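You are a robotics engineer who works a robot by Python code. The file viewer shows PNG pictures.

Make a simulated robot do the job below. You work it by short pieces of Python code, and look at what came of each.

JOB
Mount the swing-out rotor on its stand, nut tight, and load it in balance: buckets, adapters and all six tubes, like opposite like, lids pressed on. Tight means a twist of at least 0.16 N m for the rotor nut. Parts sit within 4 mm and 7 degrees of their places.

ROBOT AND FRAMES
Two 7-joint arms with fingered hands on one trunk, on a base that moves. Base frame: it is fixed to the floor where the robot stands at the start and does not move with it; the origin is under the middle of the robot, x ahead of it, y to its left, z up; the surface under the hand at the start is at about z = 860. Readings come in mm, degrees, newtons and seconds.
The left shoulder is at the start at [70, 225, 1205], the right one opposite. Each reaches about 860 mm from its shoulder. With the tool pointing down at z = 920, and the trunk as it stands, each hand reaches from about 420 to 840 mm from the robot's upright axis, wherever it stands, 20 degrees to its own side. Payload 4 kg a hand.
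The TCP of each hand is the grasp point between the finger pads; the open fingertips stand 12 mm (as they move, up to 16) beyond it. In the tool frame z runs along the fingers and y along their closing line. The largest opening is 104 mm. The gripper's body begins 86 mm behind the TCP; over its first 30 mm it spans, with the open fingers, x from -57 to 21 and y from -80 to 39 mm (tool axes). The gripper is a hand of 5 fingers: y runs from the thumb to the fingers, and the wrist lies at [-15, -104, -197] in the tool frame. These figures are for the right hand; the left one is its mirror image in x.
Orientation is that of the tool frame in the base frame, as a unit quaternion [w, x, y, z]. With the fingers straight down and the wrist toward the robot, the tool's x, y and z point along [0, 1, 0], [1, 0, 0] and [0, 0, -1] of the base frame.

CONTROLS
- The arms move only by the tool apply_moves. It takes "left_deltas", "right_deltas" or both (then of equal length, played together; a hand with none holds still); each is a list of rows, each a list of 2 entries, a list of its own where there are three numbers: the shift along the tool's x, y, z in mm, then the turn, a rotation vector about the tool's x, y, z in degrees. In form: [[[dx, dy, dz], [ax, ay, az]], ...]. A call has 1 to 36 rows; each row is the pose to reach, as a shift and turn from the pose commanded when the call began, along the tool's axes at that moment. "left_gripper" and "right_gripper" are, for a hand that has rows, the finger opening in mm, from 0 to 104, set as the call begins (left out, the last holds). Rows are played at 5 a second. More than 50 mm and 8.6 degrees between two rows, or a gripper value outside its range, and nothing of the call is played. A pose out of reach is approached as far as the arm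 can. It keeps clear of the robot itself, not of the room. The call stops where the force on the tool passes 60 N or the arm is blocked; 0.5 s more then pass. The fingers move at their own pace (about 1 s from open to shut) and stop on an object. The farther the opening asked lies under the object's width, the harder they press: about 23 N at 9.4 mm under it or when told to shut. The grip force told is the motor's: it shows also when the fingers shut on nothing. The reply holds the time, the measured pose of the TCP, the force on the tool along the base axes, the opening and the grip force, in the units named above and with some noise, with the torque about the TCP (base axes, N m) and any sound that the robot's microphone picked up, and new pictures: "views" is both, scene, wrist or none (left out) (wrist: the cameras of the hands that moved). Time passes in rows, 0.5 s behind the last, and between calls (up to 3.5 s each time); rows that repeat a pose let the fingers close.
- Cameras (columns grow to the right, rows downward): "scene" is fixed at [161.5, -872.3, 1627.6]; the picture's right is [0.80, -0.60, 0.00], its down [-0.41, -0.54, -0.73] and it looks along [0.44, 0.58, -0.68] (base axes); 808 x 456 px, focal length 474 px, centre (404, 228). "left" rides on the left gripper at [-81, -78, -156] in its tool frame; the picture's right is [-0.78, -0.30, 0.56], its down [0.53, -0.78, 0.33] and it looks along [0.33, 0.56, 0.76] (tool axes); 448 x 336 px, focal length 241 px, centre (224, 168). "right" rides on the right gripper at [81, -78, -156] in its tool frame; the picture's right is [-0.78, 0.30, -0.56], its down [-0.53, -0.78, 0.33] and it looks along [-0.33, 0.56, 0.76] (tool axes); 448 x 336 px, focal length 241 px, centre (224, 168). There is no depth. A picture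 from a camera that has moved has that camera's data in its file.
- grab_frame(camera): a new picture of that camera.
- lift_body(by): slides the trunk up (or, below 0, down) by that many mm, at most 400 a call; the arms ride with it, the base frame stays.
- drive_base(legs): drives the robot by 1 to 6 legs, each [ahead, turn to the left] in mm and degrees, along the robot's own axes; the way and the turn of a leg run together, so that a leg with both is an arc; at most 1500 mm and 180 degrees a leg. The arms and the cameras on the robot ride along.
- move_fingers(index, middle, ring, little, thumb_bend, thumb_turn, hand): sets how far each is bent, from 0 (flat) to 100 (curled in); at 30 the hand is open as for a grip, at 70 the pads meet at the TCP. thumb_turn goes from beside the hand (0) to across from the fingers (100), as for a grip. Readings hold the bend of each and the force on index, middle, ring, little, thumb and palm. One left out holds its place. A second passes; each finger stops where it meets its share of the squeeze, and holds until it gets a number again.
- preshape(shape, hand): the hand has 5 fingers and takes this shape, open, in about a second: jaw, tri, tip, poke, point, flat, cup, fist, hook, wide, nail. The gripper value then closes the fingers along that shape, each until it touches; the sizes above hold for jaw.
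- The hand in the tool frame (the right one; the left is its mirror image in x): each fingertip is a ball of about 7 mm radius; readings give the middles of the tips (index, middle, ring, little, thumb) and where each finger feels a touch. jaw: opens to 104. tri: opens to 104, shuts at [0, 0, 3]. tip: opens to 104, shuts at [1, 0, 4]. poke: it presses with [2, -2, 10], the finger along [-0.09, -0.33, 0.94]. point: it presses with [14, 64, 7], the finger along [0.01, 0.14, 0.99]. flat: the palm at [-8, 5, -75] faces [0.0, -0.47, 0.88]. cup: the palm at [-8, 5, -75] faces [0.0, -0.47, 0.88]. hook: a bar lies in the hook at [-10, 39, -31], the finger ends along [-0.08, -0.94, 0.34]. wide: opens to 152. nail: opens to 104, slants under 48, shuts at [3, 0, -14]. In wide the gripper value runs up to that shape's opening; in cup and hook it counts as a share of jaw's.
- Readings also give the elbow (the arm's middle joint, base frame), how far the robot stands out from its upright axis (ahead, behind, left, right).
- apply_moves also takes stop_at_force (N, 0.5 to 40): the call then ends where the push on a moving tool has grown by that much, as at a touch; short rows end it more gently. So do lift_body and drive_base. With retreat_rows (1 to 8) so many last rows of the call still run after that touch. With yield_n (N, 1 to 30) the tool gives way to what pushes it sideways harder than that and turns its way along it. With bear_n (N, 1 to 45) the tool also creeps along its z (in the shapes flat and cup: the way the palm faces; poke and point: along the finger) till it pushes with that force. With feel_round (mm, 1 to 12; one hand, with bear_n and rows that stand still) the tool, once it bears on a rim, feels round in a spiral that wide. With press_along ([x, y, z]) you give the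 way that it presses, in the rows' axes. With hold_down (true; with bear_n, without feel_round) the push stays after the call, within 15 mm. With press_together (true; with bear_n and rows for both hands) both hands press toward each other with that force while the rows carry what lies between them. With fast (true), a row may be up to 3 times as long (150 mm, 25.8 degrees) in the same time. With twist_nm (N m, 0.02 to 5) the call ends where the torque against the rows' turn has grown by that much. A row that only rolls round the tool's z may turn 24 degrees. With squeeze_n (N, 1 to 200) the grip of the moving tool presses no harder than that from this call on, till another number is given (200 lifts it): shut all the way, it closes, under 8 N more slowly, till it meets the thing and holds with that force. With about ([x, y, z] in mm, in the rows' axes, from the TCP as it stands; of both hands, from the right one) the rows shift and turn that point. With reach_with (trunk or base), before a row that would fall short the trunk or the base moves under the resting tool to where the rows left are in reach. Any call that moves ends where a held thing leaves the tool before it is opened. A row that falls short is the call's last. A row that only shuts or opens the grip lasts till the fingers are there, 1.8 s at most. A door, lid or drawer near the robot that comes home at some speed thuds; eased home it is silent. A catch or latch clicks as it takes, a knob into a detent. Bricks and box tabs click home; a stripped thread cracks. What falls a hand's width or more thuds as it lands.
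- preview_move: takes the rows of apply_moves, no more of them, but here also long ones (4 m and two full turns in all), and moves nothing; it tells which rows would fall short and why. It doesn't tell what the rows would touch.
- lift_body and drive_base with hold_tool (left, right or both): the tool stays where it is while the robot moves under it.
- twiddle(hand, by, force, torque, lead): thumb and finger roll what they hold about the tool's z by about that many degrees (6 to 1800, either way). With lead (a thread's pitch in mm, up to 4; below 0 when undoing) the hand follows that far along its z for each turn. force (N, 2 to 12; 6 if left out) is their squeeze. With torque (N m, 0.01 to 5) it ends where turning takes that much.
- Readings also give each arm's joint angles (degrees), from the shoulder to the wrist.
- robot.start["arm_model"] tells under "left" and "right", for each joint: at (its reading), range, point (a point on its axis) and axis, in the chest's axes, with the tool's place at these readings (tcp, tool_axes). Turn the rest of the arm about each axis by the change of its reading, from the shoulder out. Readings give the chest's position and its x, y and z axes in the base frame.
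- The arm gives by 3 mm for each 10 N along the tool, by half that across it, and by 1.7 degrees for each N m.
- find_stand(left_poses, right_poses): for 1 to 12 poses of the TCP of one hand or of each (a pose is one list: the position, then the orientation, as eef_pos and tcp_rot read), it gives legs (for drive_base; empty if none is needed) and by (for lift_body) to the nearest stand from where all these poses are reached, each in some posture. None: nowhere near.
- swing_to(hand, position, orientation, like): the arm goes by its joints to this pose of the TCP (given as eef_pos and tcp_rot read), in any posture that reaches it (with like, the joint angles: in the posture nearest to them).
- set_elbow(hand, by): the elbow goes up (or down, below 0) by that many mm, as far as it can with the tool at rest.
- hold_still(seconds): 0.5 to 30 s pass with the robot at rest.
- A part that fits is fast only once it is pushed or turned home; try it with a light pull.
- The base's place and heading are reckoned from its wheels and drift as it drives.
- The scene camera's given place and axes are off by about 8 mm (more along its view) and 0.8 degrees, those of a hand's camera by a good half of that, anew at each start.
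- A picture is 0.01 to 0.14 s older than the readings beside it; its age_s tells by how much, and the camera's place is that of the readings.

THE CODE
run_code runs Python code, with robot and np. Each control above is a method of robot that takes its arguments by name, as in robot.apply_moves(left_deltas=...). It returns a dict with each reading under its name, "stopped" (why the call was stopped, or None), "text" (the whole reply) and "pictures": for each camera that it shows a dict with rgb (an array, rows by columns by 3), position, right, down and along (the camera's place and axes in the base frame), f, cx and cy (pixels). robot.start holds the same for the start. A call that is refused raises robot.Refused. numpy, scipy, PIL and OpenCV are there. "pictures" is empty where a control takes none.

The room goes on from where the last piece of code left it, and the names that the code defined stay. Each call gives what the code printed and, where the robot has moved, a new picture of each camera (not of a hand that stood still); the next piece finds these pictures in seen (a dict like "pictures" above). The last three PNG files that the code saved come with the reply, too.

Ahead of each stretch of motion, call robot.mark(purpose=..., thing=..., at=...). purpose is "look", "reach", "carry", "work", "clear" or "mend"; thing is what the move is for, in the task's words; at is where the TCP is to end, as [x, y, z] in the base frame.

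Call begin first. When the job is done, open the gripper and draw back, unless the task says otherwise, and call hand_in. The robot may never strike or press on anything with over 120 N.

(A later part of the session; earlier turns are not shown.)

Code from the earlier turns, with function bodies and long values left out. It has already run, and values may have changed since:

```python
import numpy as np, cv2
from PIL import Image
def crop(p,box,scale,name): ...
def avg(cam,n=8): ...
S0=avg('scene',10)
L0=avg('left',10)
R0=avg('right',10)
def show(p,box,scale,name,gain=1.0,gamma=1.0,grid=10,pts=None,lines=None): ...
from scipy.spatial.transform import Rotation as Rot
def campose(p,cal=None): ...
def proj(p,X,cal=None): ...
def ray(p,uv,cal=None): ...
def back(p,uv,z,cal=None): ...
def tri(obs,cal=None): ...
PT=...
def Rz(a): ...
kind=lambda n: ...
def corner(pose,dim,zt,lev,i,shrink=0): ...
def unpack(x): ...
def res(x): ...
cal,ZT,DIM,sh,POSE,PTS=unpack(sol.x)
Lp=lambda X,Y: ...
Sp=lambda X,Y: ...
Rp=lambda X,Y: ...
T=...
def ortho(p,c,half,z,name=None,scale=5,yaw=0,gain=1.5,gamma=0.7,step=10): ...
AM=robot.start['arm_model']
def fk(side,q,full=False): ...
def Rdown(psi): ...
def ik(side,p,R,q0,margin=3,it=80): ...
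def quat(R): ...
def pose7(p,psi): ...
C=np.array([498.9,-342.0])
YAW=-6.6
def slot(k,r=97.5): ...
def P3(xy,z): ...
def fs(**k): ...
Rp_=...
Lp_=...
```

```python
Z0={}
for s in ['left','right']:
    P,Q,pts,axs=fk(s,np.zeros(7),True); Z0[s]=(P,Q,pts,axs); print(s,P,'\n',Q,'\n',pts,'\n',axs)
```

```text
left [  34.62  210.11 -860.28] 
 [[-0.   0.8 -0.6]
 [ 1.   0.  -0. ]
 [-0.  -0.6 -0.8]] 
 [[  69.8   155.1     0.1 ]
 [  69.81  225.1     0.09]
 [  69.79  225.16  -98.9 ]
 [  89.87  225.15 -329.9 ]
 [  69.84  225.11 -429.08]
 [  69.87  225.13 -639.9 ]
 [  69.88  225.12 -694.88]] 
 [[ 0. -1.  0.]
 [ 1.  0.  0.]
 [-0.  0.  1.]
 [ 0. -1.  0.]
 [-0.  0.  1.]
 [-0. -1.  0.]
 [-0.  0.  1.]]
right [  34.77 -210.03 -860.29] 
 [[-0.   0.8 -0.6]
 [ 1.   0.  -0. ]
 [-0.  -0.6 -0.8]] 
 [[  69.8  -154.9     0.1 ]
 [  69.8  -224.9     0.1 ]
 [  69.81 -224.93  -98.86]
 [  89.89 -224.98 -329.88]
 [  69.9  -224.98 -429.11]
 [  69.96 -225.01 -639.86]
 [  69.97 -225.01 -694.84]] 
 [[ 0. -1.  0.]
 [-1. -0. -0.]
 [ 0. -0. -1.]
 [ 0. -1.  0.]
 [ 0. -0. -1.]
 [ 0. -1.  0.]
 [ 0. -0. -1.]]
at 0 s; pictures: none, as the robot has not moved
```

```python
import warnings; warnings.filterwarnings('ignore')
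def Ry(a):
    c,s=np.cos(np.radians(a)),np.sin(np.radians(a)); return np.array([[c,0,s],[0,1,0],[-s,0,c]])
def Rx(a):
    c,s=np.cos(np.radians(a)),np.sin(np.radians(a)); return np.array([[1,0,0],[0,c,-s],[0,s,c]])
e0=np.array([20,0,-330.]);f0=np.array([-20,0,-310.])
Q4=np.linspace(8,144,400); D4_=np.array([np.linalg.norm(e0+Ry(-a)@f0) for a in Q4])
RG=np.array(AM['right']['range'])
SW=np.radians(np.arange(0,360,5))
def ikall(side,p,R):
    sg=1 if side=='left' else -1
    S=np.array([69.8,225*sg,0.1]); W=p+R@np.array([15*sg,-104.5,-197.2])-S
    d=np.linalg.norm(W)
    if d>D4_[0] or d<D4_[-1]: return None,d
    q4=np.interp(d,D4_[::-1],Q4[::-1]); w0=e0+Ry(-q4)@f0
    a=w0/np.linalg.norm(w0);b=W/d;ax=np.cross(a,b)
    R0_=Rot.from_rotvec(ax/np.linalg.norm(ax)*np.arccos(a@b))
    Rs=Rot.from_rotvec(SW[:,None]*b)*R0_
    E=Rs.as_euler('YXZ',degrees=True)
    Ew=((Rs*Rot.from_matrix(Ry(-q4))).inv()*Rot.from_matrix(R@Z0[side][1].T)).as_euler('ZYZ',degrees=True)
    el=Rs.apply(e0)+S
    wrap=lambda x:(x+180)%360-180
    out=[];els=[]
    for Ea in (E,np.stack([E[:,0]+180,180-E[:,1],E[:,2]+180],1)):
        for Eb in (Ew,np.stack([Ew[:,0]+180,-Ew[:,1],Ew[:,2]+180],1)):
            out.append(wrap(np.stack([-Ea[:,0],sg*Ea[:,1],sg*Ea[:,2],np.full(len(SW),q4),sg*Eb[:,0],-Eb[:,1],sg*Eb[:,2]],1)));els.append(el)
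    q=np.concatenate(out);el=np.concatenate(els)
    mar=np.minimum(q-RG[:,0],RG[:,1]-q)[:,[0,1,2,4,5,6]].min(1)
    # torso clearance of elbow, forearm, upper arm
    Wc=W+S
    def boxd(X): return np.linalg.norm(np.maximum(np.abs(X-[0,0,-110])-[130,140,220],0),axis=-1)
    cl=np.min([boxd(el+(Wc-el)*t) for t in np.linspace(0,1,6)]+[boxd(S+(el-S)*t) for t in (0.5,0.75)],0)-60
    return (q,el,mar,cl),d
def score(side,pw,psi,base,lift):
    Rb=Rz(base[2]); p=Rb.T@(np.array(pw,float)-[base[0],base[1],1204+lift]); R=Rb.T@Rdown(psi)
    o,d=ikall(side,p,R)
    if o is None: return -abs(d-(640 if d>400 else 237))-10,d
    q,el,mar,cl=o
    s=np.minimum(np.minimum(mar,cl),(el[:,2]+1204+lift-1060)/2)
    return min(s.max(),(635-d),(d-245)),d
q=np.array(AM['right']['at']);P,Q=fk('right',q);o,d=ikall('right',P,Q);i=np.abs(o[0]-q).sum(1).argmin();print(o[0][i],q)
q=np.array(AM['left']['at']);P,Q=fk('left',q);o,d=ikall('left',P,Q);i=np.abs(o[0]-q).sum(1).argmin();print(o[0][i],q)
TASK={
'rotor':[([694,-8,872],[-9.7,80.3,-99.7])],
'spindle':[([499,-342,930],[-6.6,83.4,-96.6])],
'nut':[([652,-562,872],[-40,0,40])],
'B1':[([879,-46,930],[-11.7])],'B2':[([775,-220,930],[-65.3,114.7])],'B3':[([725,-371,930],[-60.4,119.6])],'B4':[([471,-656,930],[-88.8,91.2])],
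'Y1':[([901,-213,945],[-46.7,43.3])],'Y2':[([652,-662,945],[-76.7,103.3,13.3])],'U1':[([534,-563,945],[-66.7,113.3,23.3])],'U2':[([436,108,945],[3.2,-86.8,93.2])],
'D1':[([483,-2,905],[2.7,-87.3,92.7])],'D2':[([472,-122,905],[-73.3,106.7,16.7])],'D3':[([860,-355,905],[12.7,-77.3])],'D4':[([371,-546,905],[77.2,-12.8])],
'O2':[([835,-573,970],[-40,-6.6,30])],'O1':[([842,-513,970],[-40,-6.6,30])],
'N':[(P3(slot('N'),945),[-6.6,83.4,-96.6])],'S':[(P3(slot('S'),945),[-6.6,83.4,-96.6])],'W':[(P3(slot('W'),945),[-6.6,83.4,-96.6])],'E':[(P3(slot('E'),945),[-6.6,83.4,-96.6])]}
def table(base,lifts):
    for k,((p,ps),) in TASK.items():
        print(k.ljust(8),' | '.join(s[0].upper()+' '+' '.join('%6.1f:'%psi+'/'.join('%4.0f'%score(s,p,psi,base,l)[0] for l in lifts) for psi in ps) for s in ['right','left']))
table((0,0,0),[0,120])
print()
table((150,-130,-10),[0,120,220])
```

```text
[ 33.78 130.23 -15.33 132.   113.16 -51.55  29.34] [ 34.67 128.16 -14.93 131.98 111.64 -53.64  30.39]
[ 105.6    22.89  -76.12   87.1  -109.94   93.92 -118.88] [ 104.26   22.53  -74.18   87.07 -111.33   95.19 -119.37]
rotor    R   -9.7:  29/  17   80.3: -16/ -51  -99.7: -88/-120 | L   -9.7:  31/  19   80.3: -63/ -96  -99.7: -53/ -87
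spindle  R   -6.6:  55/  65   83.4:  47/  55  -96.6:  19/  23 | L   -6.6: -25/ -31   83.4:-154/-175  -96.6: -26/ -50
nut      R  -40.0:  49/  13    0.0:  26/ -16   40.0: -43/ -77 | L  -40.0:-254/-280    0.0:-288/-313   40.0:-355/-379
B1       R  -11.7:-102/-124 | L  -11.7:-122/-143
B2       R  -65.3: -29/ -54  114.7:-141/-162 | L  -65.3:-132/-153  114.7:-289/-307
B3       R  -60.4:  36/   9  119.6:-129/-151 | L  -60.4:-166/-187  119.6:-355/-371
B4       R  -88.8:  36/  47   91.2: -54/ -77 | L  -88.8:-253/-271   91.2:-432/-448
Y1       R  -46.7:-125/-144   43.3:-141/-160 | L  -46.7:-219/-236   43.3:-269/-285
Y2       R  -76.7: -13/ -36  103.3:-192/-210   13.3: -51/ -73 | L  -76.7:-341/-356  103.3:-527/-539   13.3:-387/-402
U1       R  -66.7:  39/  50  113.3: -46/ -67   23.3:  52/  62 | L  -66.7:-186/-203  113.3:-389/-403   23.3:-265/-281
U2       R    3.2:  24/  25  -86.8:   1/   1   93.2:  39/  38 | L    3.2:  32/  34  -86.8:  54/  65   93.2:  22/  22
D1       R    2.7:  37/  40  -87.3:  15/  15   92.7:  49/  50 | L    2.7:  35/  36  -87.3:  49/  50   92.7:  14/  14
D2       R  -73.3:  22/  23  106.7:  50/  57   16.7:  45/  55 | L  -73.3:  37/  34  106.7:  -7/ -24   16.7:  16/  17
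D3       R   12.7: -89/-115  -77.3:-130/-155 | L   12.7:-279/-300  -77.3:-290/-311
D4       R   77.2:  45/  49  -12.8:  38/  51 | L   77.2:-284/-305  -12.8:-137/-162
O2       R  -40.0:-107/-123   -6.6:-118/-133   30.0:-168/-183 | L  -40.0:-371/-382   -6.6:-388/-399   30.0:-441/-452
O1       R  -40.0: -92/-108   -6.6: -98/-114   30.0:-145/-160 | L  -40.0:-334/-346   -6.6:-348/-360   30.0:-400/-411
N        R   -6.6:  56/  66   83.4:  41/  29  -96.6:  21/  26 | L   -6.6: -68/ -89   83.4:-216/-233  -96.6:-102/-122
S        R   -6.6:  14/  61   83.4:  50/  64  -96.6:  15/  19 | L   -6.6: -15/ -16   83.4: -98/-118  -96.6:  -1/  -4
W        R   -6.6:  45/  52   83.4:  52/  60  -96.6:  19/  22 | L   -6.6:   2/   0   83.4: -79/ -99  -96.6:   9/   4
E        R   -6.6:  59/  70   83.4:  40/  47  -96.6:  19/  26 | L   -6.6: -84/-104   83.4:-232/-249  -96.6: -89/-109

rotor    R   -9.7:   5/   1/ -19   80.3:  15/   7/ -41  -99.7: -76/-108/-149 | L   -9.7:  46/  57/  65   80.3:  22/  25/  31  -99.7:  48/  61/  47
spindle  R   -6.6: -19/  38/  49   83.4:  55/  66/  69  -96.6:  22/  21/  21 | L   -6.6:  13/  15/  16   83.4:  -5/  -6/ -30  -96.6:  34/  33/  31
nut      R  -40.0:  45/  55/  64    0.0:  47/  70/  70   40.0:  52/  61/  32 | L  -40.0: -33/ -68/-110    0.0: -73/-106/-146   40.0:-143/-172/-209
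B1       R  -11.7: -51/ -75/-109 | L  -11.7:  52/  54/  28
B2       R  -65.3:  15/  10/ -27  114.7: -29/ -54/ -89 | L  -65.3:  47/  43/  31  114.7: -53/ -76/-110
B3       R  -60.4:  29/  32/  36  119.6:  14/ -17/ -54 | L  -60.4:  26/  22/   6  119.6:-120/-142/-173
B4       R  -88.8:  28/  31/  37   91.2:  31/  42/  46 | L  -88.8: -44/ -68/-103   91.2:-237/-256/-283
Y1       R  -46.7: -47/ -69/-101   43.3: -32/ -54/ -87 | L  -46.7:  14/ -14/ -49   43.3: -32/ -54/ -87
Y2       R  -76.7:  31/  40/  47  103.3: -20/ -42/ -76   13.3:  59/  73/  58 | L  -76.7:-116/-136/-165  103.3:-310/-325/-349   13.3:-177/-195/-223
U1       R  -66.7:  24/  31/  38  113.3:  27/  36/  41   23.3:  60/  71/  79 | L  -66.7:  -8/ -12/ -28  113.3:-176/-194/-222   23.3: -65/ -86/-118
U2       R    3.2: -12/ -11/ -21  -86.8: -51/ -18/ -52   93.2:   6/   8/   6 | L    3.2:-144/ -47/  48  -86.8:  -7/  48/  64   93.2: -51/  15/  19
D1       R    2.7:   8/  13/   8  -87.3: -11/ -13/ -45   92.7:  26/  26/  24 | L    2.7: -74/  17/  19  -87.3:  12/  76/  80   92.7:  21/  20/  21
D2       R  -73.3:   6/   7/   9  106.7:  45/  44/  41   16.7:  28/  32/  39 | L  -73.3:  -2/  53/  67  106.7:  25/  23/  24   16.7:  19/  15/  17
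D3       R   12.7:  41/  12/ -35  -77.3: -30/ -58/ -97 | L   12.7: -43/ -72/-109  -77.3: -57/ -84/-121
D4       R   77.2:  45/  35/  71  -12.8: -28/  50/  62 | L   77.2:-105/-131/-166  -12.8: -32/ -59/ -40
O2       R  -40.0:  48/  28/  -5   -6.6:  45/  25/ -13   30.0:  -1/ -24/ -55 | L  -40.0:-136/-151/-178   -6.6:-156/-171/-196   30.0:-212/-226/-250
O1       R  -40.0:  47/  34/   0   -6.6:  56/  37/   3   30.0:  16/  -2/ -39 | L  -40.0: -98/-113/-141   -6.6:-114/-130/-156   30.0:-168/-182/-208
N        R   -6.6:  41/  45/  53   83.4:  51/  60/  63  -96.6:  21/  22/  24 | L   -6.6:  18/  18/  16   83.4:  -9/ -15/ -50  -96.6:  32/  30/  26
S        R   -6.6:-111/ -29/   1   83.4:  -0/  54/  72  -96.6:  22/  18/  17 | L   -6.6: -12/ -12/ -12   83.4:  -7/  -6/ -13  -96.6:  30/  32/  33
W        R   -6.6:  15/  28/  35   83.4:  53/  60/  62  -96.6:  22/  22/  22 | L   -6.6:  24/  24/  27   83.4:  10/   9/   9  -96.6:  51/  50/  48
E        R   -6.6: -21/  38/  61   83.4:  53/  62/  66  -96.6:  17/  19/  21 | L   -6.6:  -2/  -1/  -6   83.4: -26/ -48/ -81  -96.6:  17/  16/  14
at 0 s; pictures: none, as the robot has not moved
```

```python
def q2R(q): return Rot.from_quat([q[1],q[2],q[3],q[0]]).as_matrix()
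st=robot.start
MOUNT={}
for s,p in (('left',L0),('right',R0)):
    Rt=q2R(st[s+'_tcp_rot']); campose(p)
    print(s,Rt.T@(p['position']-np.array(st[s+'_eef_pos'])),'\n',np.round(Rt.T@p['_R'],4).tolist())
def circ3(c,r,n=48,nrm=(0,0,1)):
    nrm=np.array(nrm,float);nrm/=np.linalg.norm(nrm)
    a=np.cross(nrm,[1,0,0] if abs(nrm[0])<0.9 else [0,1,0]);a/=np.linalg.norm(a);b=np.cross(nrm,a)
    t=np.linspace(0,2*np.pi,n+1)[:,None]
    return np.array(c)+r*(np.cos(t)*a+np.sin(t)*b)
def tiplines(p,s,rd,cal=None):
    Rt=q2R(rd[s+'_tcp_rot']);T=np.array(rd[s+'_eef_pos']);t,_=campose(p,cal)
    return [proj(p,circ3(T+Rt@np.array(f),7,nrm=T+Rt@np.array(f)-t),cal) for f in rd[s+'_fingertips']]
show(L0,(150,120,290,320),6,'a.png',gain=2,gamma=0.7,lines=tiplines(L0,'left',st))
show(R0,(170,120,310,320),6,'b.png',gain=2,gamma=0.7,lines=tiplines(R0,'right',st))
show(S0,(255,0,375,235),5,'c.png',gain=1.6,gamma=0.8,lines=tiplines(S0,'right',st)+tiplines(S0,'left',st))
# wall edge
for uvS in [(436.2,20),(435,120)]:
    t,d=ray(S0,uvS); print(t,d)
for uvL in [(100,0),(233,121)]:
    t2,d2=ray(L0,uvL)
    A=np.array([d[:2],-d2[:2]]).T; k=np.linalg.solve(A,(t2-t)[:2]); print(t+d*k[0],t2+d2*k[1])
```

```text
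left [ -81.6  -76.9 -155. ] 
 [[-0.7761, 0.5348, 0.3343], [-0.2968, -0.7774, 0.5546], [0.5564, 0.3312, 0.762]]
right [  81.14  -77.5  -156.67] 
 [[-0.7752, -0.5348, -0.3362], [0.2961, -0.7778, 0.5544], [-0.558, 0.3302, 0.7613]]
[ 162.37 -873.91 1630.59] [ 0.61  0.72 -0.34]
[ 162.37 -873.91 1630.59] [ 0.56  0.65 -0.51]
[1026.64  122.66  854.32] [1026.64  122.66 1265.97]
[1025.4   121.23  855.44] [1025.4   121.23  844.28]
at 0 s; pictures: a.png, b.png, c.png
```

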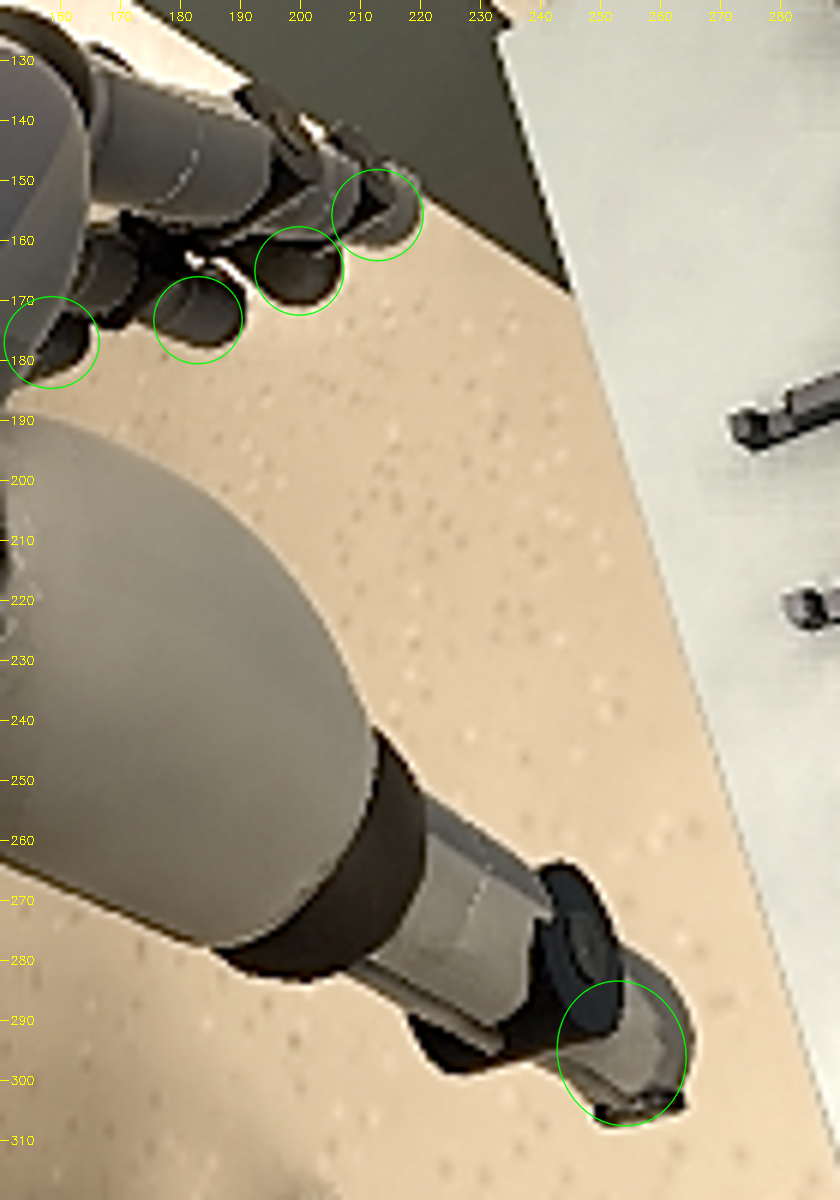

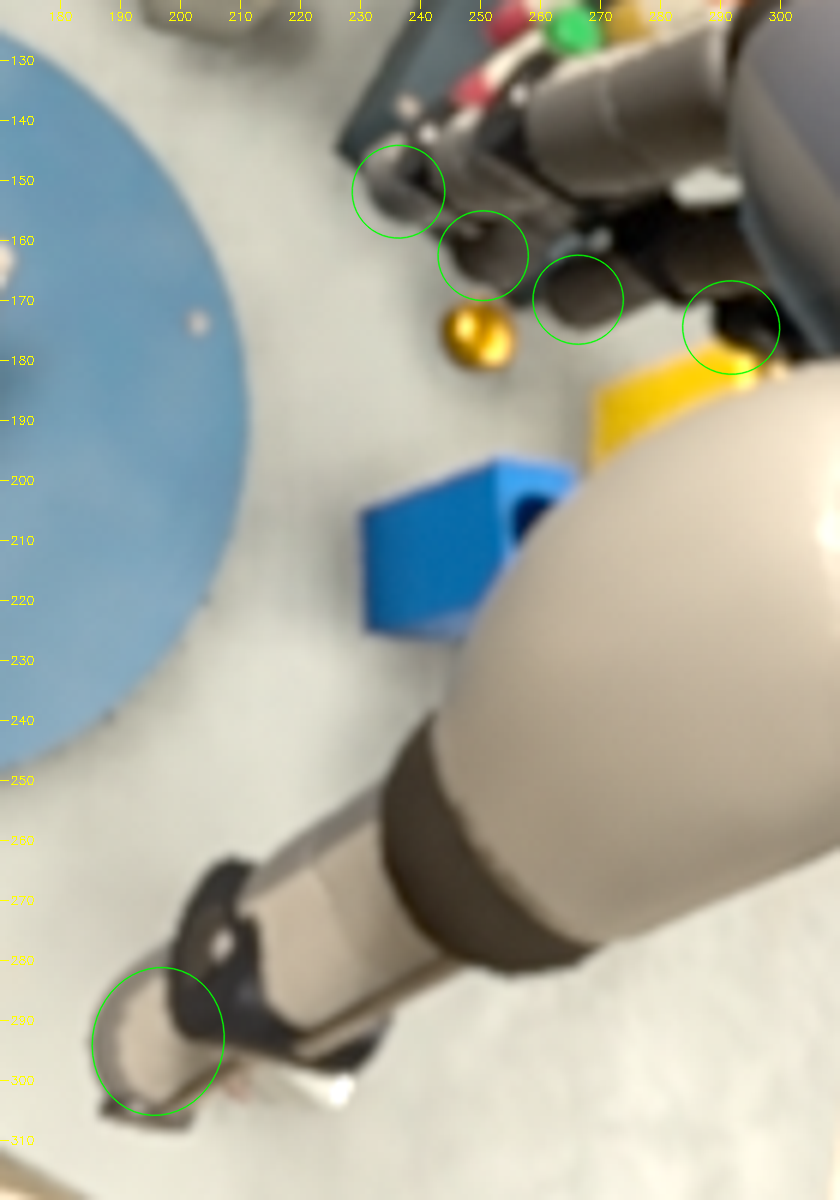

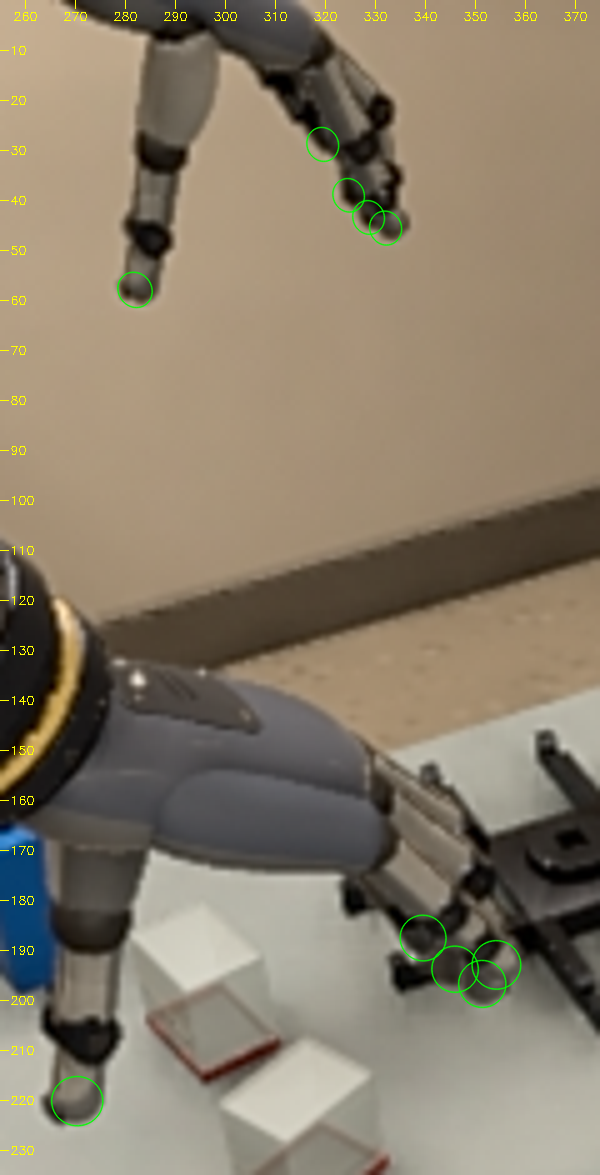

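```python
def orth(R):
    u,s,vt=np.linalg.svd(R); return u@vt
RM={'left':orth(np.array([[-0.7761,0.5348,0.3343],[-0.2968,-0.7774,0.5546],[0.5564,0.3312,0.762]]))}
RM['right']=np.diag([-1,1,1.])@RM['left']@np.diag([-1,1,1.])
TM={'left':np.array([-81,-77.7,-156.]),'right':np.array([81,-77.7,-156.])}
def tcp_of(p):
    s=p['cam']; campose(p); R=p['_R']@RM[s].T; return np.array(p['position'])-R@TM[s],R
def snap(cam,n=6):
    q=avg(cam,n); q['cam']=cam; return q
def state(s):
    p=robot.grab_frame(camera=s)['pictures'][s]; p=dict(p); p['cam']=s
    return tcp_of(p)
def yawof(R): return np.degrees(np.arctan2(R[1,1],R[0,1]))
def tiltof(R): return np.degrees(np.arccos(np.clip(-R[2,2],-1,1)))
def path(P0_,R0_,wps,v=42,w=7.5,wroll=14,blend=35,n=None,ease=True):
    # wps: list of (pos, R); returns list of (pos,R)
    Ps=[np.array(P0_,float)]+[np.array(p,float) for p,_ in wps]; Rs=[R0_]+[R for _,R in wps]
    rv=[Rot.from_matrix(Rs[i].T@Rs[i+1]).as_rotvec() for i in range(len(wps))]
    L=[np.linalg.norm(Ps[i+1]-Ps[i]) for i in range(len(wps))]
    dense=[]
    def at(i,t): return Ps[i]+(Ps[i+1]-Ps[i])*t, Rs[i]@Rot.from_rotvec(rv[i]*t).as_matrix()
    bl=lambda i:min(0.45,blend/max(L[i],1e-6))
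    for i in range(len(wps)):
        a=0 if i==0 else bl(i); b=1 if i==len(wps)-1 else 1-bl(i)
        for t in np.linspace(a,b,30): dense.append(at(i,t))
        if i<len(wps)-1:
            A,RA=at(i,b);B,RB=at(i+1,bl(i+1))
            for t in np.linspace(0,1,16)[1:-1]:
                ra=Rot.from_matrix(Rs[i+1].T@RA).as_rotvec();rb=Rot.from_matrix(Rs[i+1].T@RB).as_rotvec()
                dense.append(((1-t)**2*A+2*t*(1-t)*Ps[i+1]+t*t*B, Rs[i+1]@Rot.from_rotvec((1-t)**2*ra+t*t*rb).as_matrix()))
    c=[0]
    for (a,Ra),(b,Rb) in zip(dense[:-1],dense[1:]):
        c.append(c[-1]+max(np.linalg.norm(b-a)/v,np.degrees(Rot.from_matrix(Ra.T@Rb).magnitude())/w,1e-9))
    c=np.array(c);T=c[-1]
    ramp=2.0 if ease else 0.0
    N=n or max(1,int(np.ceil(T+(ramp if T>1.0 else (1 if T>0.3 else 0)))))
    r=min(ramp,N/2)
    def s(t):
        if r==0: return t/N
        vv=1/(N-r)
        return vv*t*t/(2*r) if t<r else (1-vv*(N-t)**2/(2*r) if t>N-r else vv*(t-r/2))
    out=[]
    for k in range(1,N+1):
        x=s(k)*T; j=min(max(np.searchsorted(c,x)-1,0),len(c)-2); f=(x-c[j])/(c[j+1]-c[j])
        (a,Ra),(b,Rb)=dense[j],dense[j+1]
        out.append((a+(b-a)*f,Ra@Rot.from_rotvec(Rot.from_matrix(Ra.T@Rb).as_rotvec()*f).as_matrix()))
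    return out
def torows(P,R,poses): return [[[float(x) for x in R.T@(p-P)],[float(x) for x in Rot.from_matrix(R.T@Q).as_rotvec(degrees=True)]] for p,Q in poses]
def W_(p,psi): return (np.array(p,float),Rdown(psi) if np.isscalar(psi) else psi)
LOG=[]
def brief(r,sides):
    LOG.append(r)
    for s in sides:
        R=q2R(r[s+'_tcp_rot'])
        print(f"t={r['time']} {s} pos={r[s+'_eef_pos']} yaw={yawof(R):.1f} tilt={tiltof(R):.1f} F={r[s+'_wrist_force']} M={r[s+'_moment']} w={r[s+'_gripper_width']} gf={r[s+'_gripper_force']} ff={r[s+'_finger forces']} elbow={r[s+'_elbow']} stopped={r['stopped']}")
    known=('time','left_','right_','trunk','robot x','stands out','chest','at ')
    for l in r['text'].split('\n'):
        if l and not l.startswith(known): print('   >',l)
def mkrows(s,wps,**k):
    P,R=state(s); return torows(P,R,path(P,R,[W_(*w) for w in wps],**k))
def go(s,wps,grip=None,pk={},hold=0,**kw):
    rows=mkrows(s,wps,**pk); rows+= [rows[-1]]*hold
    a={s+'_deltas':rows}
    if grip is not None: a[s+'_gripper']=grip
    r=robot.apply_moves(**a,**kw); brief(r,[s]); return r
def pv(s,wps,**pk):
    rows=mkrows(s,wps,**pk); r=robot.preview_move(**{s+'_deltas':rows}); print(len(rows),'rows:',r['text'])
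# models
def T3(pose): # x,y,z,yaw[,rx,ry]
    R=Rz(pose[3])
    if len(pose)>4: R=R@Rx(pose[4])@Ry(pose[5])
    return np.array(pose[:3],float),R
def rotor_lines(pose,h=16.5,H=30,a=39,w=9,n0=91,n1=104,L=114,rh=24,sq=7.3):
    t,R=T3(pose);ls=[]
    for k in range(4):
        Rk=R@Rz(90*k)
        ls.append([Rk@np.array(p)+t for p in [(n0,a,h),(a,a,h),(a,n0,h),(a-w,n0,h),(a-w,a,h),(-(a-w),a,h),(-(a-w),n0,h),(-a,n0,h)]])
        for sgn in (1,-1):
            ls.append([Rk@np.array(p)+t for p in [(n1,sgn*a,h+2),(L,sgn*a,h+2),(L,sgn*(a-w),h+2),(n1,sgn*(a-w),h+2),(n1,sgn*a,h+2)]])
        ls.append([Rk@np.array(p)+t for p in [(L,a,0),(a,a,0),(a,L,0)]])
        ls.append([Rk@np.array(p)+t for p in [(sq,sq,H),(sq,-sq,H)]])
    ls.append(circ3(t+R@[0,0,H],rh,nrm=R[:,2]))
    return [np.array(l) for l in ls]
def sqr(c,z,hx,hy,yaw): return np.array([Rz(yaw)@[sx*hx,sy*hy,0]+[c[0],c[1],z] for sx,sy in [(1,1),(-1,1),(-1,-1),(1,-1),(1,1)]])
def stand_lines(): return [sqr(C,919,7,7,YAW),sqr(C,951,7,7,YAW),circ3([*C,965.2],5),circ3([*C,919],15),circ3([*C,872],15),circ3([*C,872],136)]
PL=lambda p,ls:[proj(p,l) for l in ls]
show(L0,(260,120,420,260),8,'a.png',gain=1.5,gamma=0.7,lines=PL(L0,rotor_lines([693.7,-8.3,ZT,-9.7])))
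show(S0,(360,245,400,295),22,'b.png',gain=1.0,gamma=0.7,grid=5,lines=PL(S0,stand_lines()))
show(R0,(140,150,185,190),22,'c.png',gain=1.1,gamma=0.8,grid=5,lines=PL(R0,stand_lines()))
pv('right',[([600,-130,1040],-9.7),([680,-18,950],-9.7),([695,1,878],-9.7)])
pv('left',[([560,280,1190],0)])
```

```text
17 rows: every row is in reach
right fingertips at the last pose, as now bent (base frame): [[752.0, -2.0, 874.0], [751.0, -19.0, 873.0], [748.0, -35.0, 877.0], [743.0, -50.0, 896.0], [636.0, 12.0, 875.0]]
8 rows: every row is in reach
left fingertips at the last pose, as now bent (base frame): [[618.0, 274.0, 1188.0], [619.0, 291.0, 1187.0], [620.0, 308.0, 1191.0], [617.0, 323.0, 1210.0], [501.0, 280.0, 1189.0]]
at 0 s; pictures: scene, a.png, b.png, c.png
```

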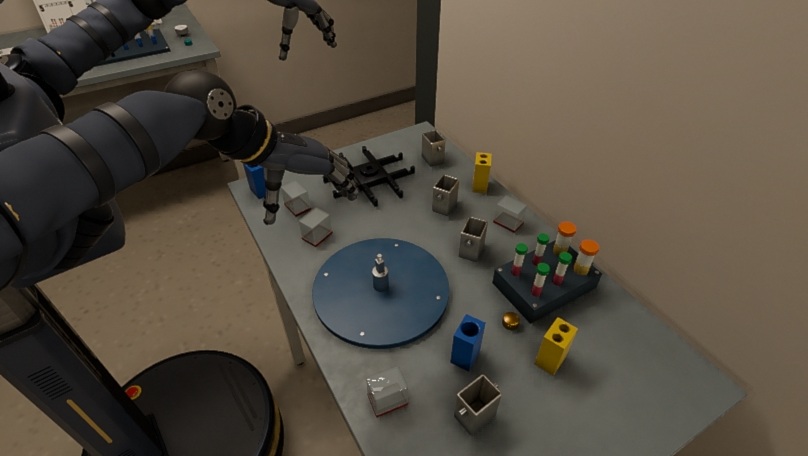

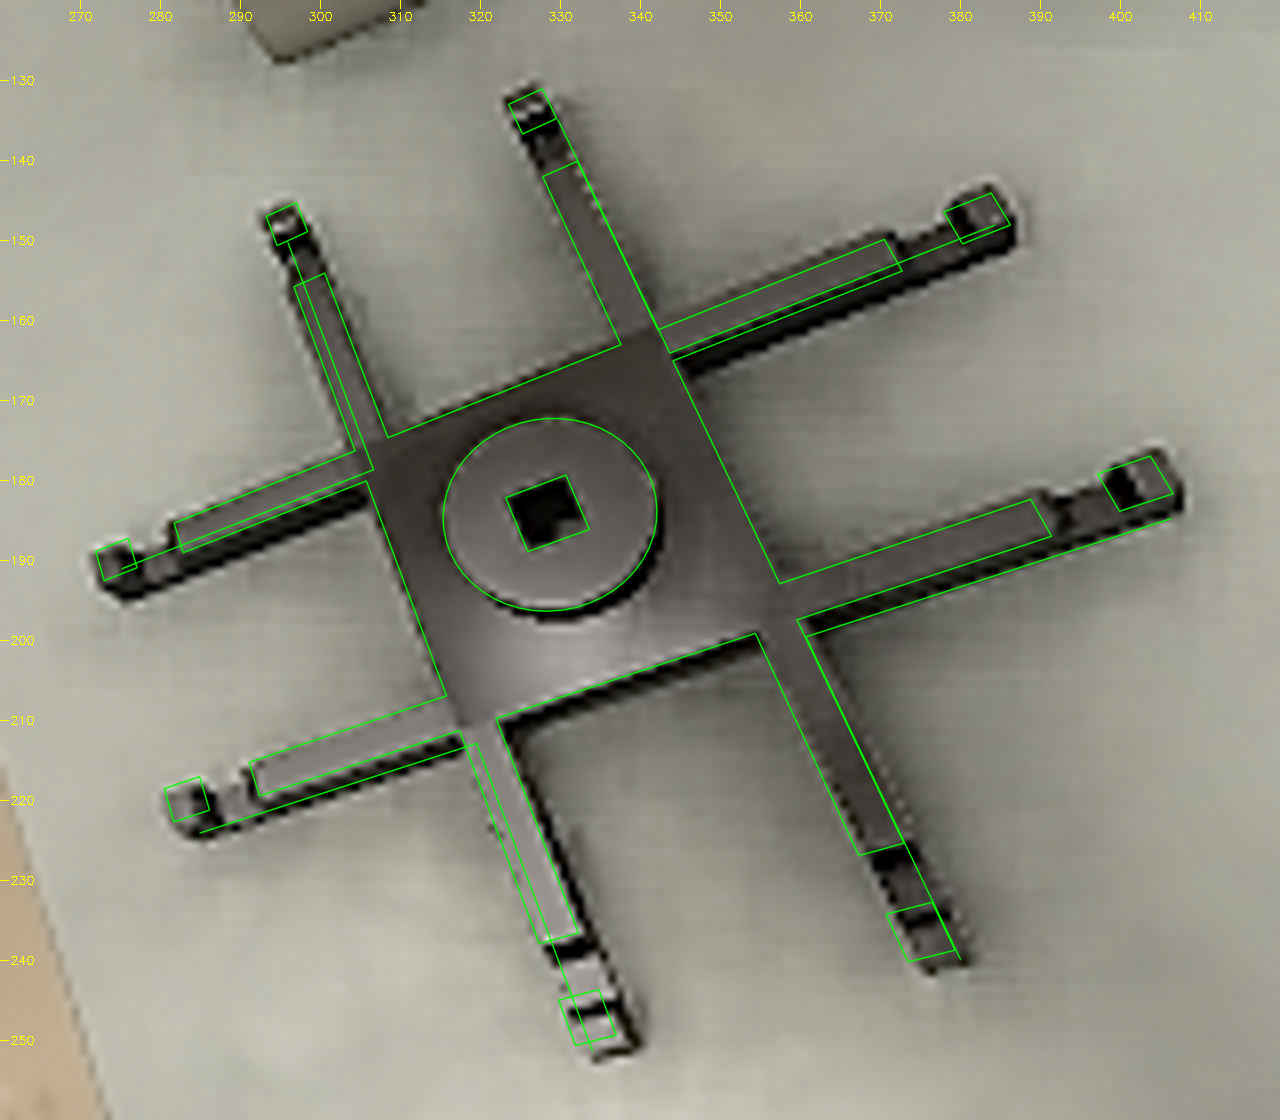

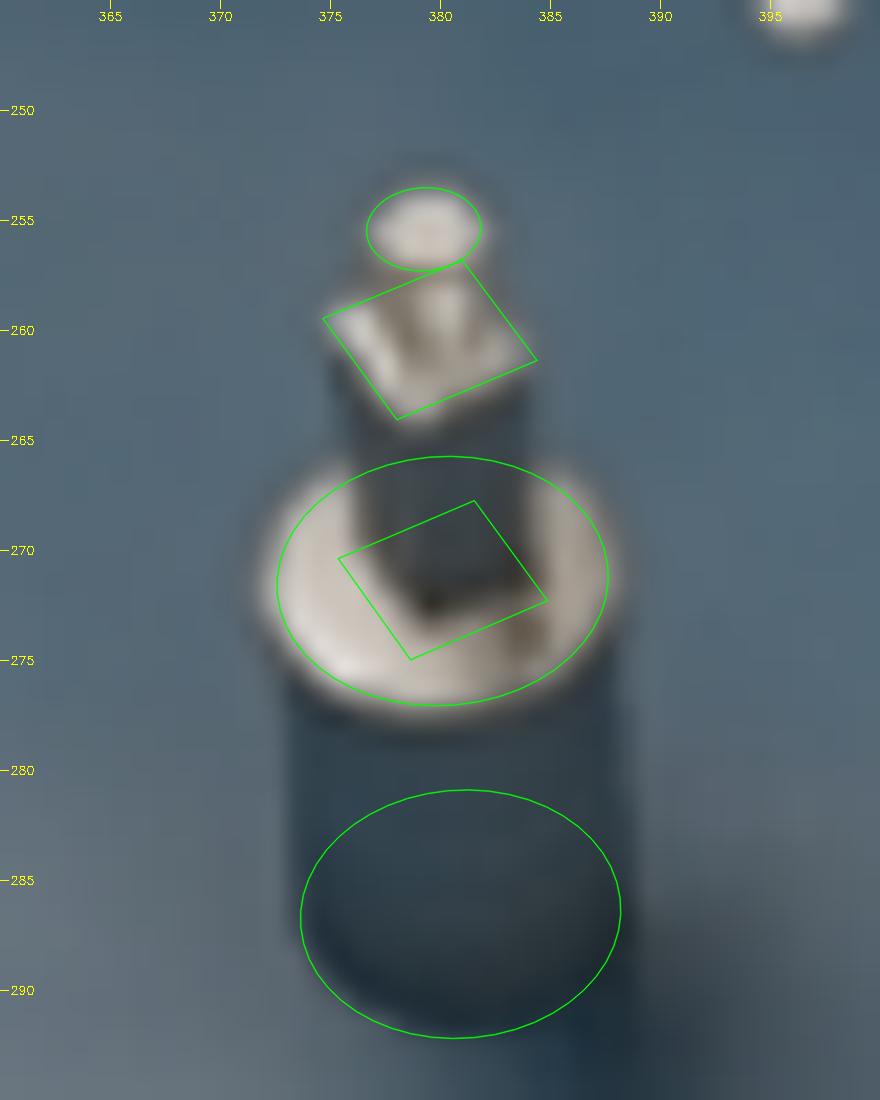

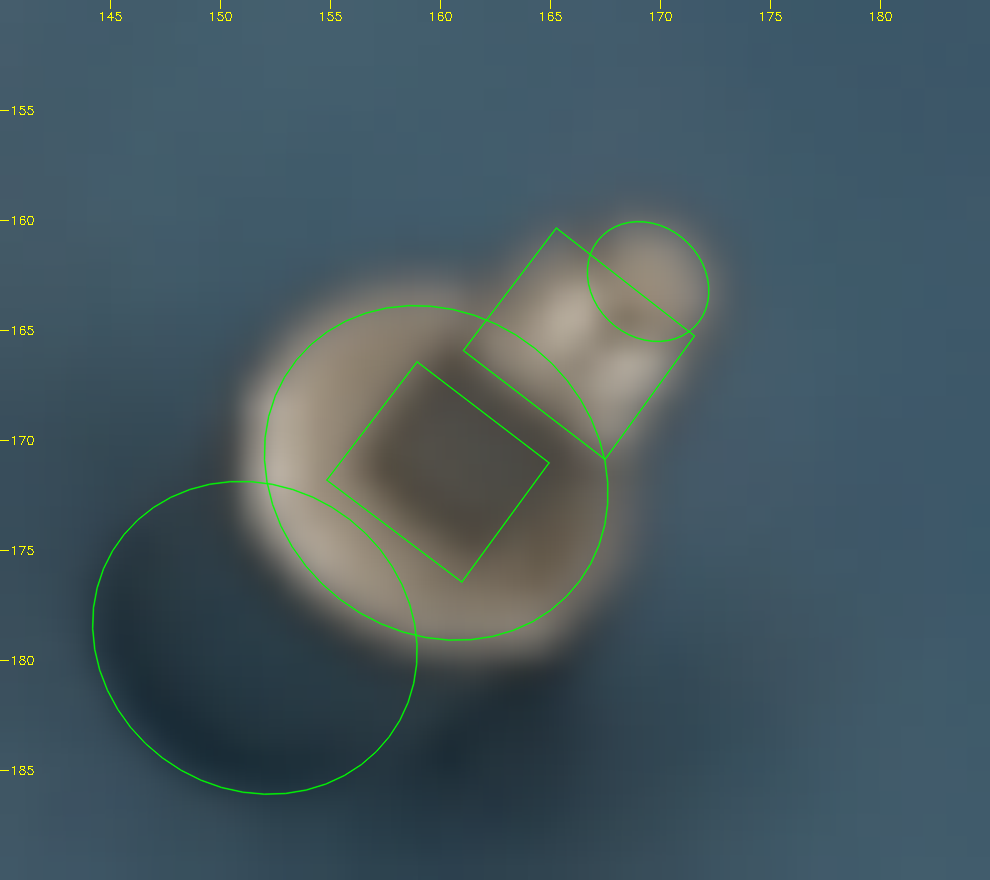

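```python
def go2(wl,wr,gl=None,gr=None,pk={},**kw):
    n=max(len(mkrows('left',wl,**pk)),len(mkrows('right',wr,**pk)))
    a=dict(left_deltas=mkrows('left',wl,n=n,**pk),right_deltas=mkrows('right',wr,n=n,**pk))
    if gl is not None:a['left_gripper']=gl
    if gr is not None:a['right_gripper']=gr
    r=robot.apply_moves(**a,**kw); brief(r,['left','right']); return r
robot.mark(purpose='reach',thing='rotor',at=[695,1,878])
r=go2([([560,270,1195],0)],[([610,-120,1025],-9.7)])
print(r['text'])
R1=snap('right',8);L1=snap('left',6);S1=snap('scene',6)
print(tcp_of(R1),tcp_of(L1))
show(R1,(0,0,448,336),3.2,'a.png',gain=1.5,gamma=0.8,grid=20,lines=PL(R1,rotor_lines([693.7,-8.3,ZT,-9.7])+stand_lines()))
```

```text
t=4.5 left pos=[560.0, 268.4, 1195.8] yaw=0.0 tilt=0.0 F=[0.4, -0.8, 0.5] M=[-0.02, 0.0, -0.02] w=103.7 gf=0.1 ff=[0.1, 0.0, 0.1, 0.0, 0.0, 0.1] elbow=[268.1, 483.3, 1246.9] stopped=None
t=4.5 right pos=[606.9, -120.0, 1024.9] yaw=-9.7 tilt=0.1 F=[-0.2, -0.3, 0.1] M=[0.03, -0.01, -0.01] w=103.8 gf=0.1 ff=[0.1, 0.1, 0.1, 0.0, 0.0, 0.0] elbow=[356.1, -383.9, 1156.7] stopped=None
   > left joints allow a turn about the tool's z of: [30.0, -130.0]
   > right joints allow a turn about the tool's z of: [130.0, -150.0]
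time: 4.5
left_eef_pos: [560.0, 268.4, 1195.8]
left_tcp_rot: [0.0, 0.707, 0.707, 0.0]
left_wrist_force: [0.4, -0.8, 0.5]
left_moment: [-0.02, 0.0, -0.02]
left_gripper_width: 103.7
left_gripper_force: 0.1
left_shape: jaw
left_bend: [30.0, 30.0, 30.0, 30.0, 30.0, 97.0]
left_finger forces: [0.1, 0.0, 0.1, 0.0, 0.0, 0.1]
left_fingertips: [[-6.1, 58.4, 2.9], [10.5, 59.3, 3.8], [28.8, 60.1, -0.1], [42.4, 57.2, -19.2], [0.3, -59.5, 2.2]]
left_joint angles: [100.2, 55.2, -68.8, 102.3, -104.8, 91.9, -136.0]
left_elbow: [268.1, 483.3, 1246.9]
right_eef_pos: [606.9, -120.0, 1024.9]
right_tcp_rot: [0.0, 0.764, 0.645, -0.001]
right_wrist_force: [-0.2, -0.3, 0.1]
right_moment: [0.03, -0.01, -0.01]
right_gripper_width: 103.8
right_gripper_force: 0.1
right_shape: jaw
right_bend: [30.0, 30.0, 30.0, 30.0, 30.0, 97.0]
right_finger forces: [0.1, 0.1, 0.1, 0.0, 0.0, 0.0]
right_fingertips: [[6.2, 58.7, 3.4], [-11.7, 59.1, 4.2], [-27.7, 59.2, -0.6], [-42.6, 56.3, -19.1], [-0.3, -59.3, 2.0]]
right_joint angles: [78.6, 31.8, -71.7, 99.3, 46.7, -91.8, 69.8]
right_elbow: [356.1, -383.9, 1156.7]
left joints allow a turn about the tool's z of: [30.0, -130.0]
right joints allow a turn about the tool's z of: [130.0, -150.0]
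trunk travel left (down, up): [-700.0, 240.0]
robot x, y, heading: [-0.5, 0.4, -0.0]
stands out: [682.0, 270.0, 561.0, 456.0]
chest position: [2.0, -0.8, 1203.7]
chest axes: [[1.0, -0.0001, -0.0001], [0.0001, 1.0, 0.0003], [0.0001, -0.0003, 1.0]]
(array([ 607.72, -120.18, 1026.1 ]), array([[ 0.17,  0.99, -0.  ],
       [ 0.99, -0.17, -0.  ],
       [-0.  , -0.  , -1.  ]])) (array([ 560.23,  267.37, 1196.26]), array([[-0.,  1.,  0.],
       [ 1.,  0.,  0.],
       [ 0.,  0., -1.]]))
at 4 s; pictures: scene, right, left, a.png
```

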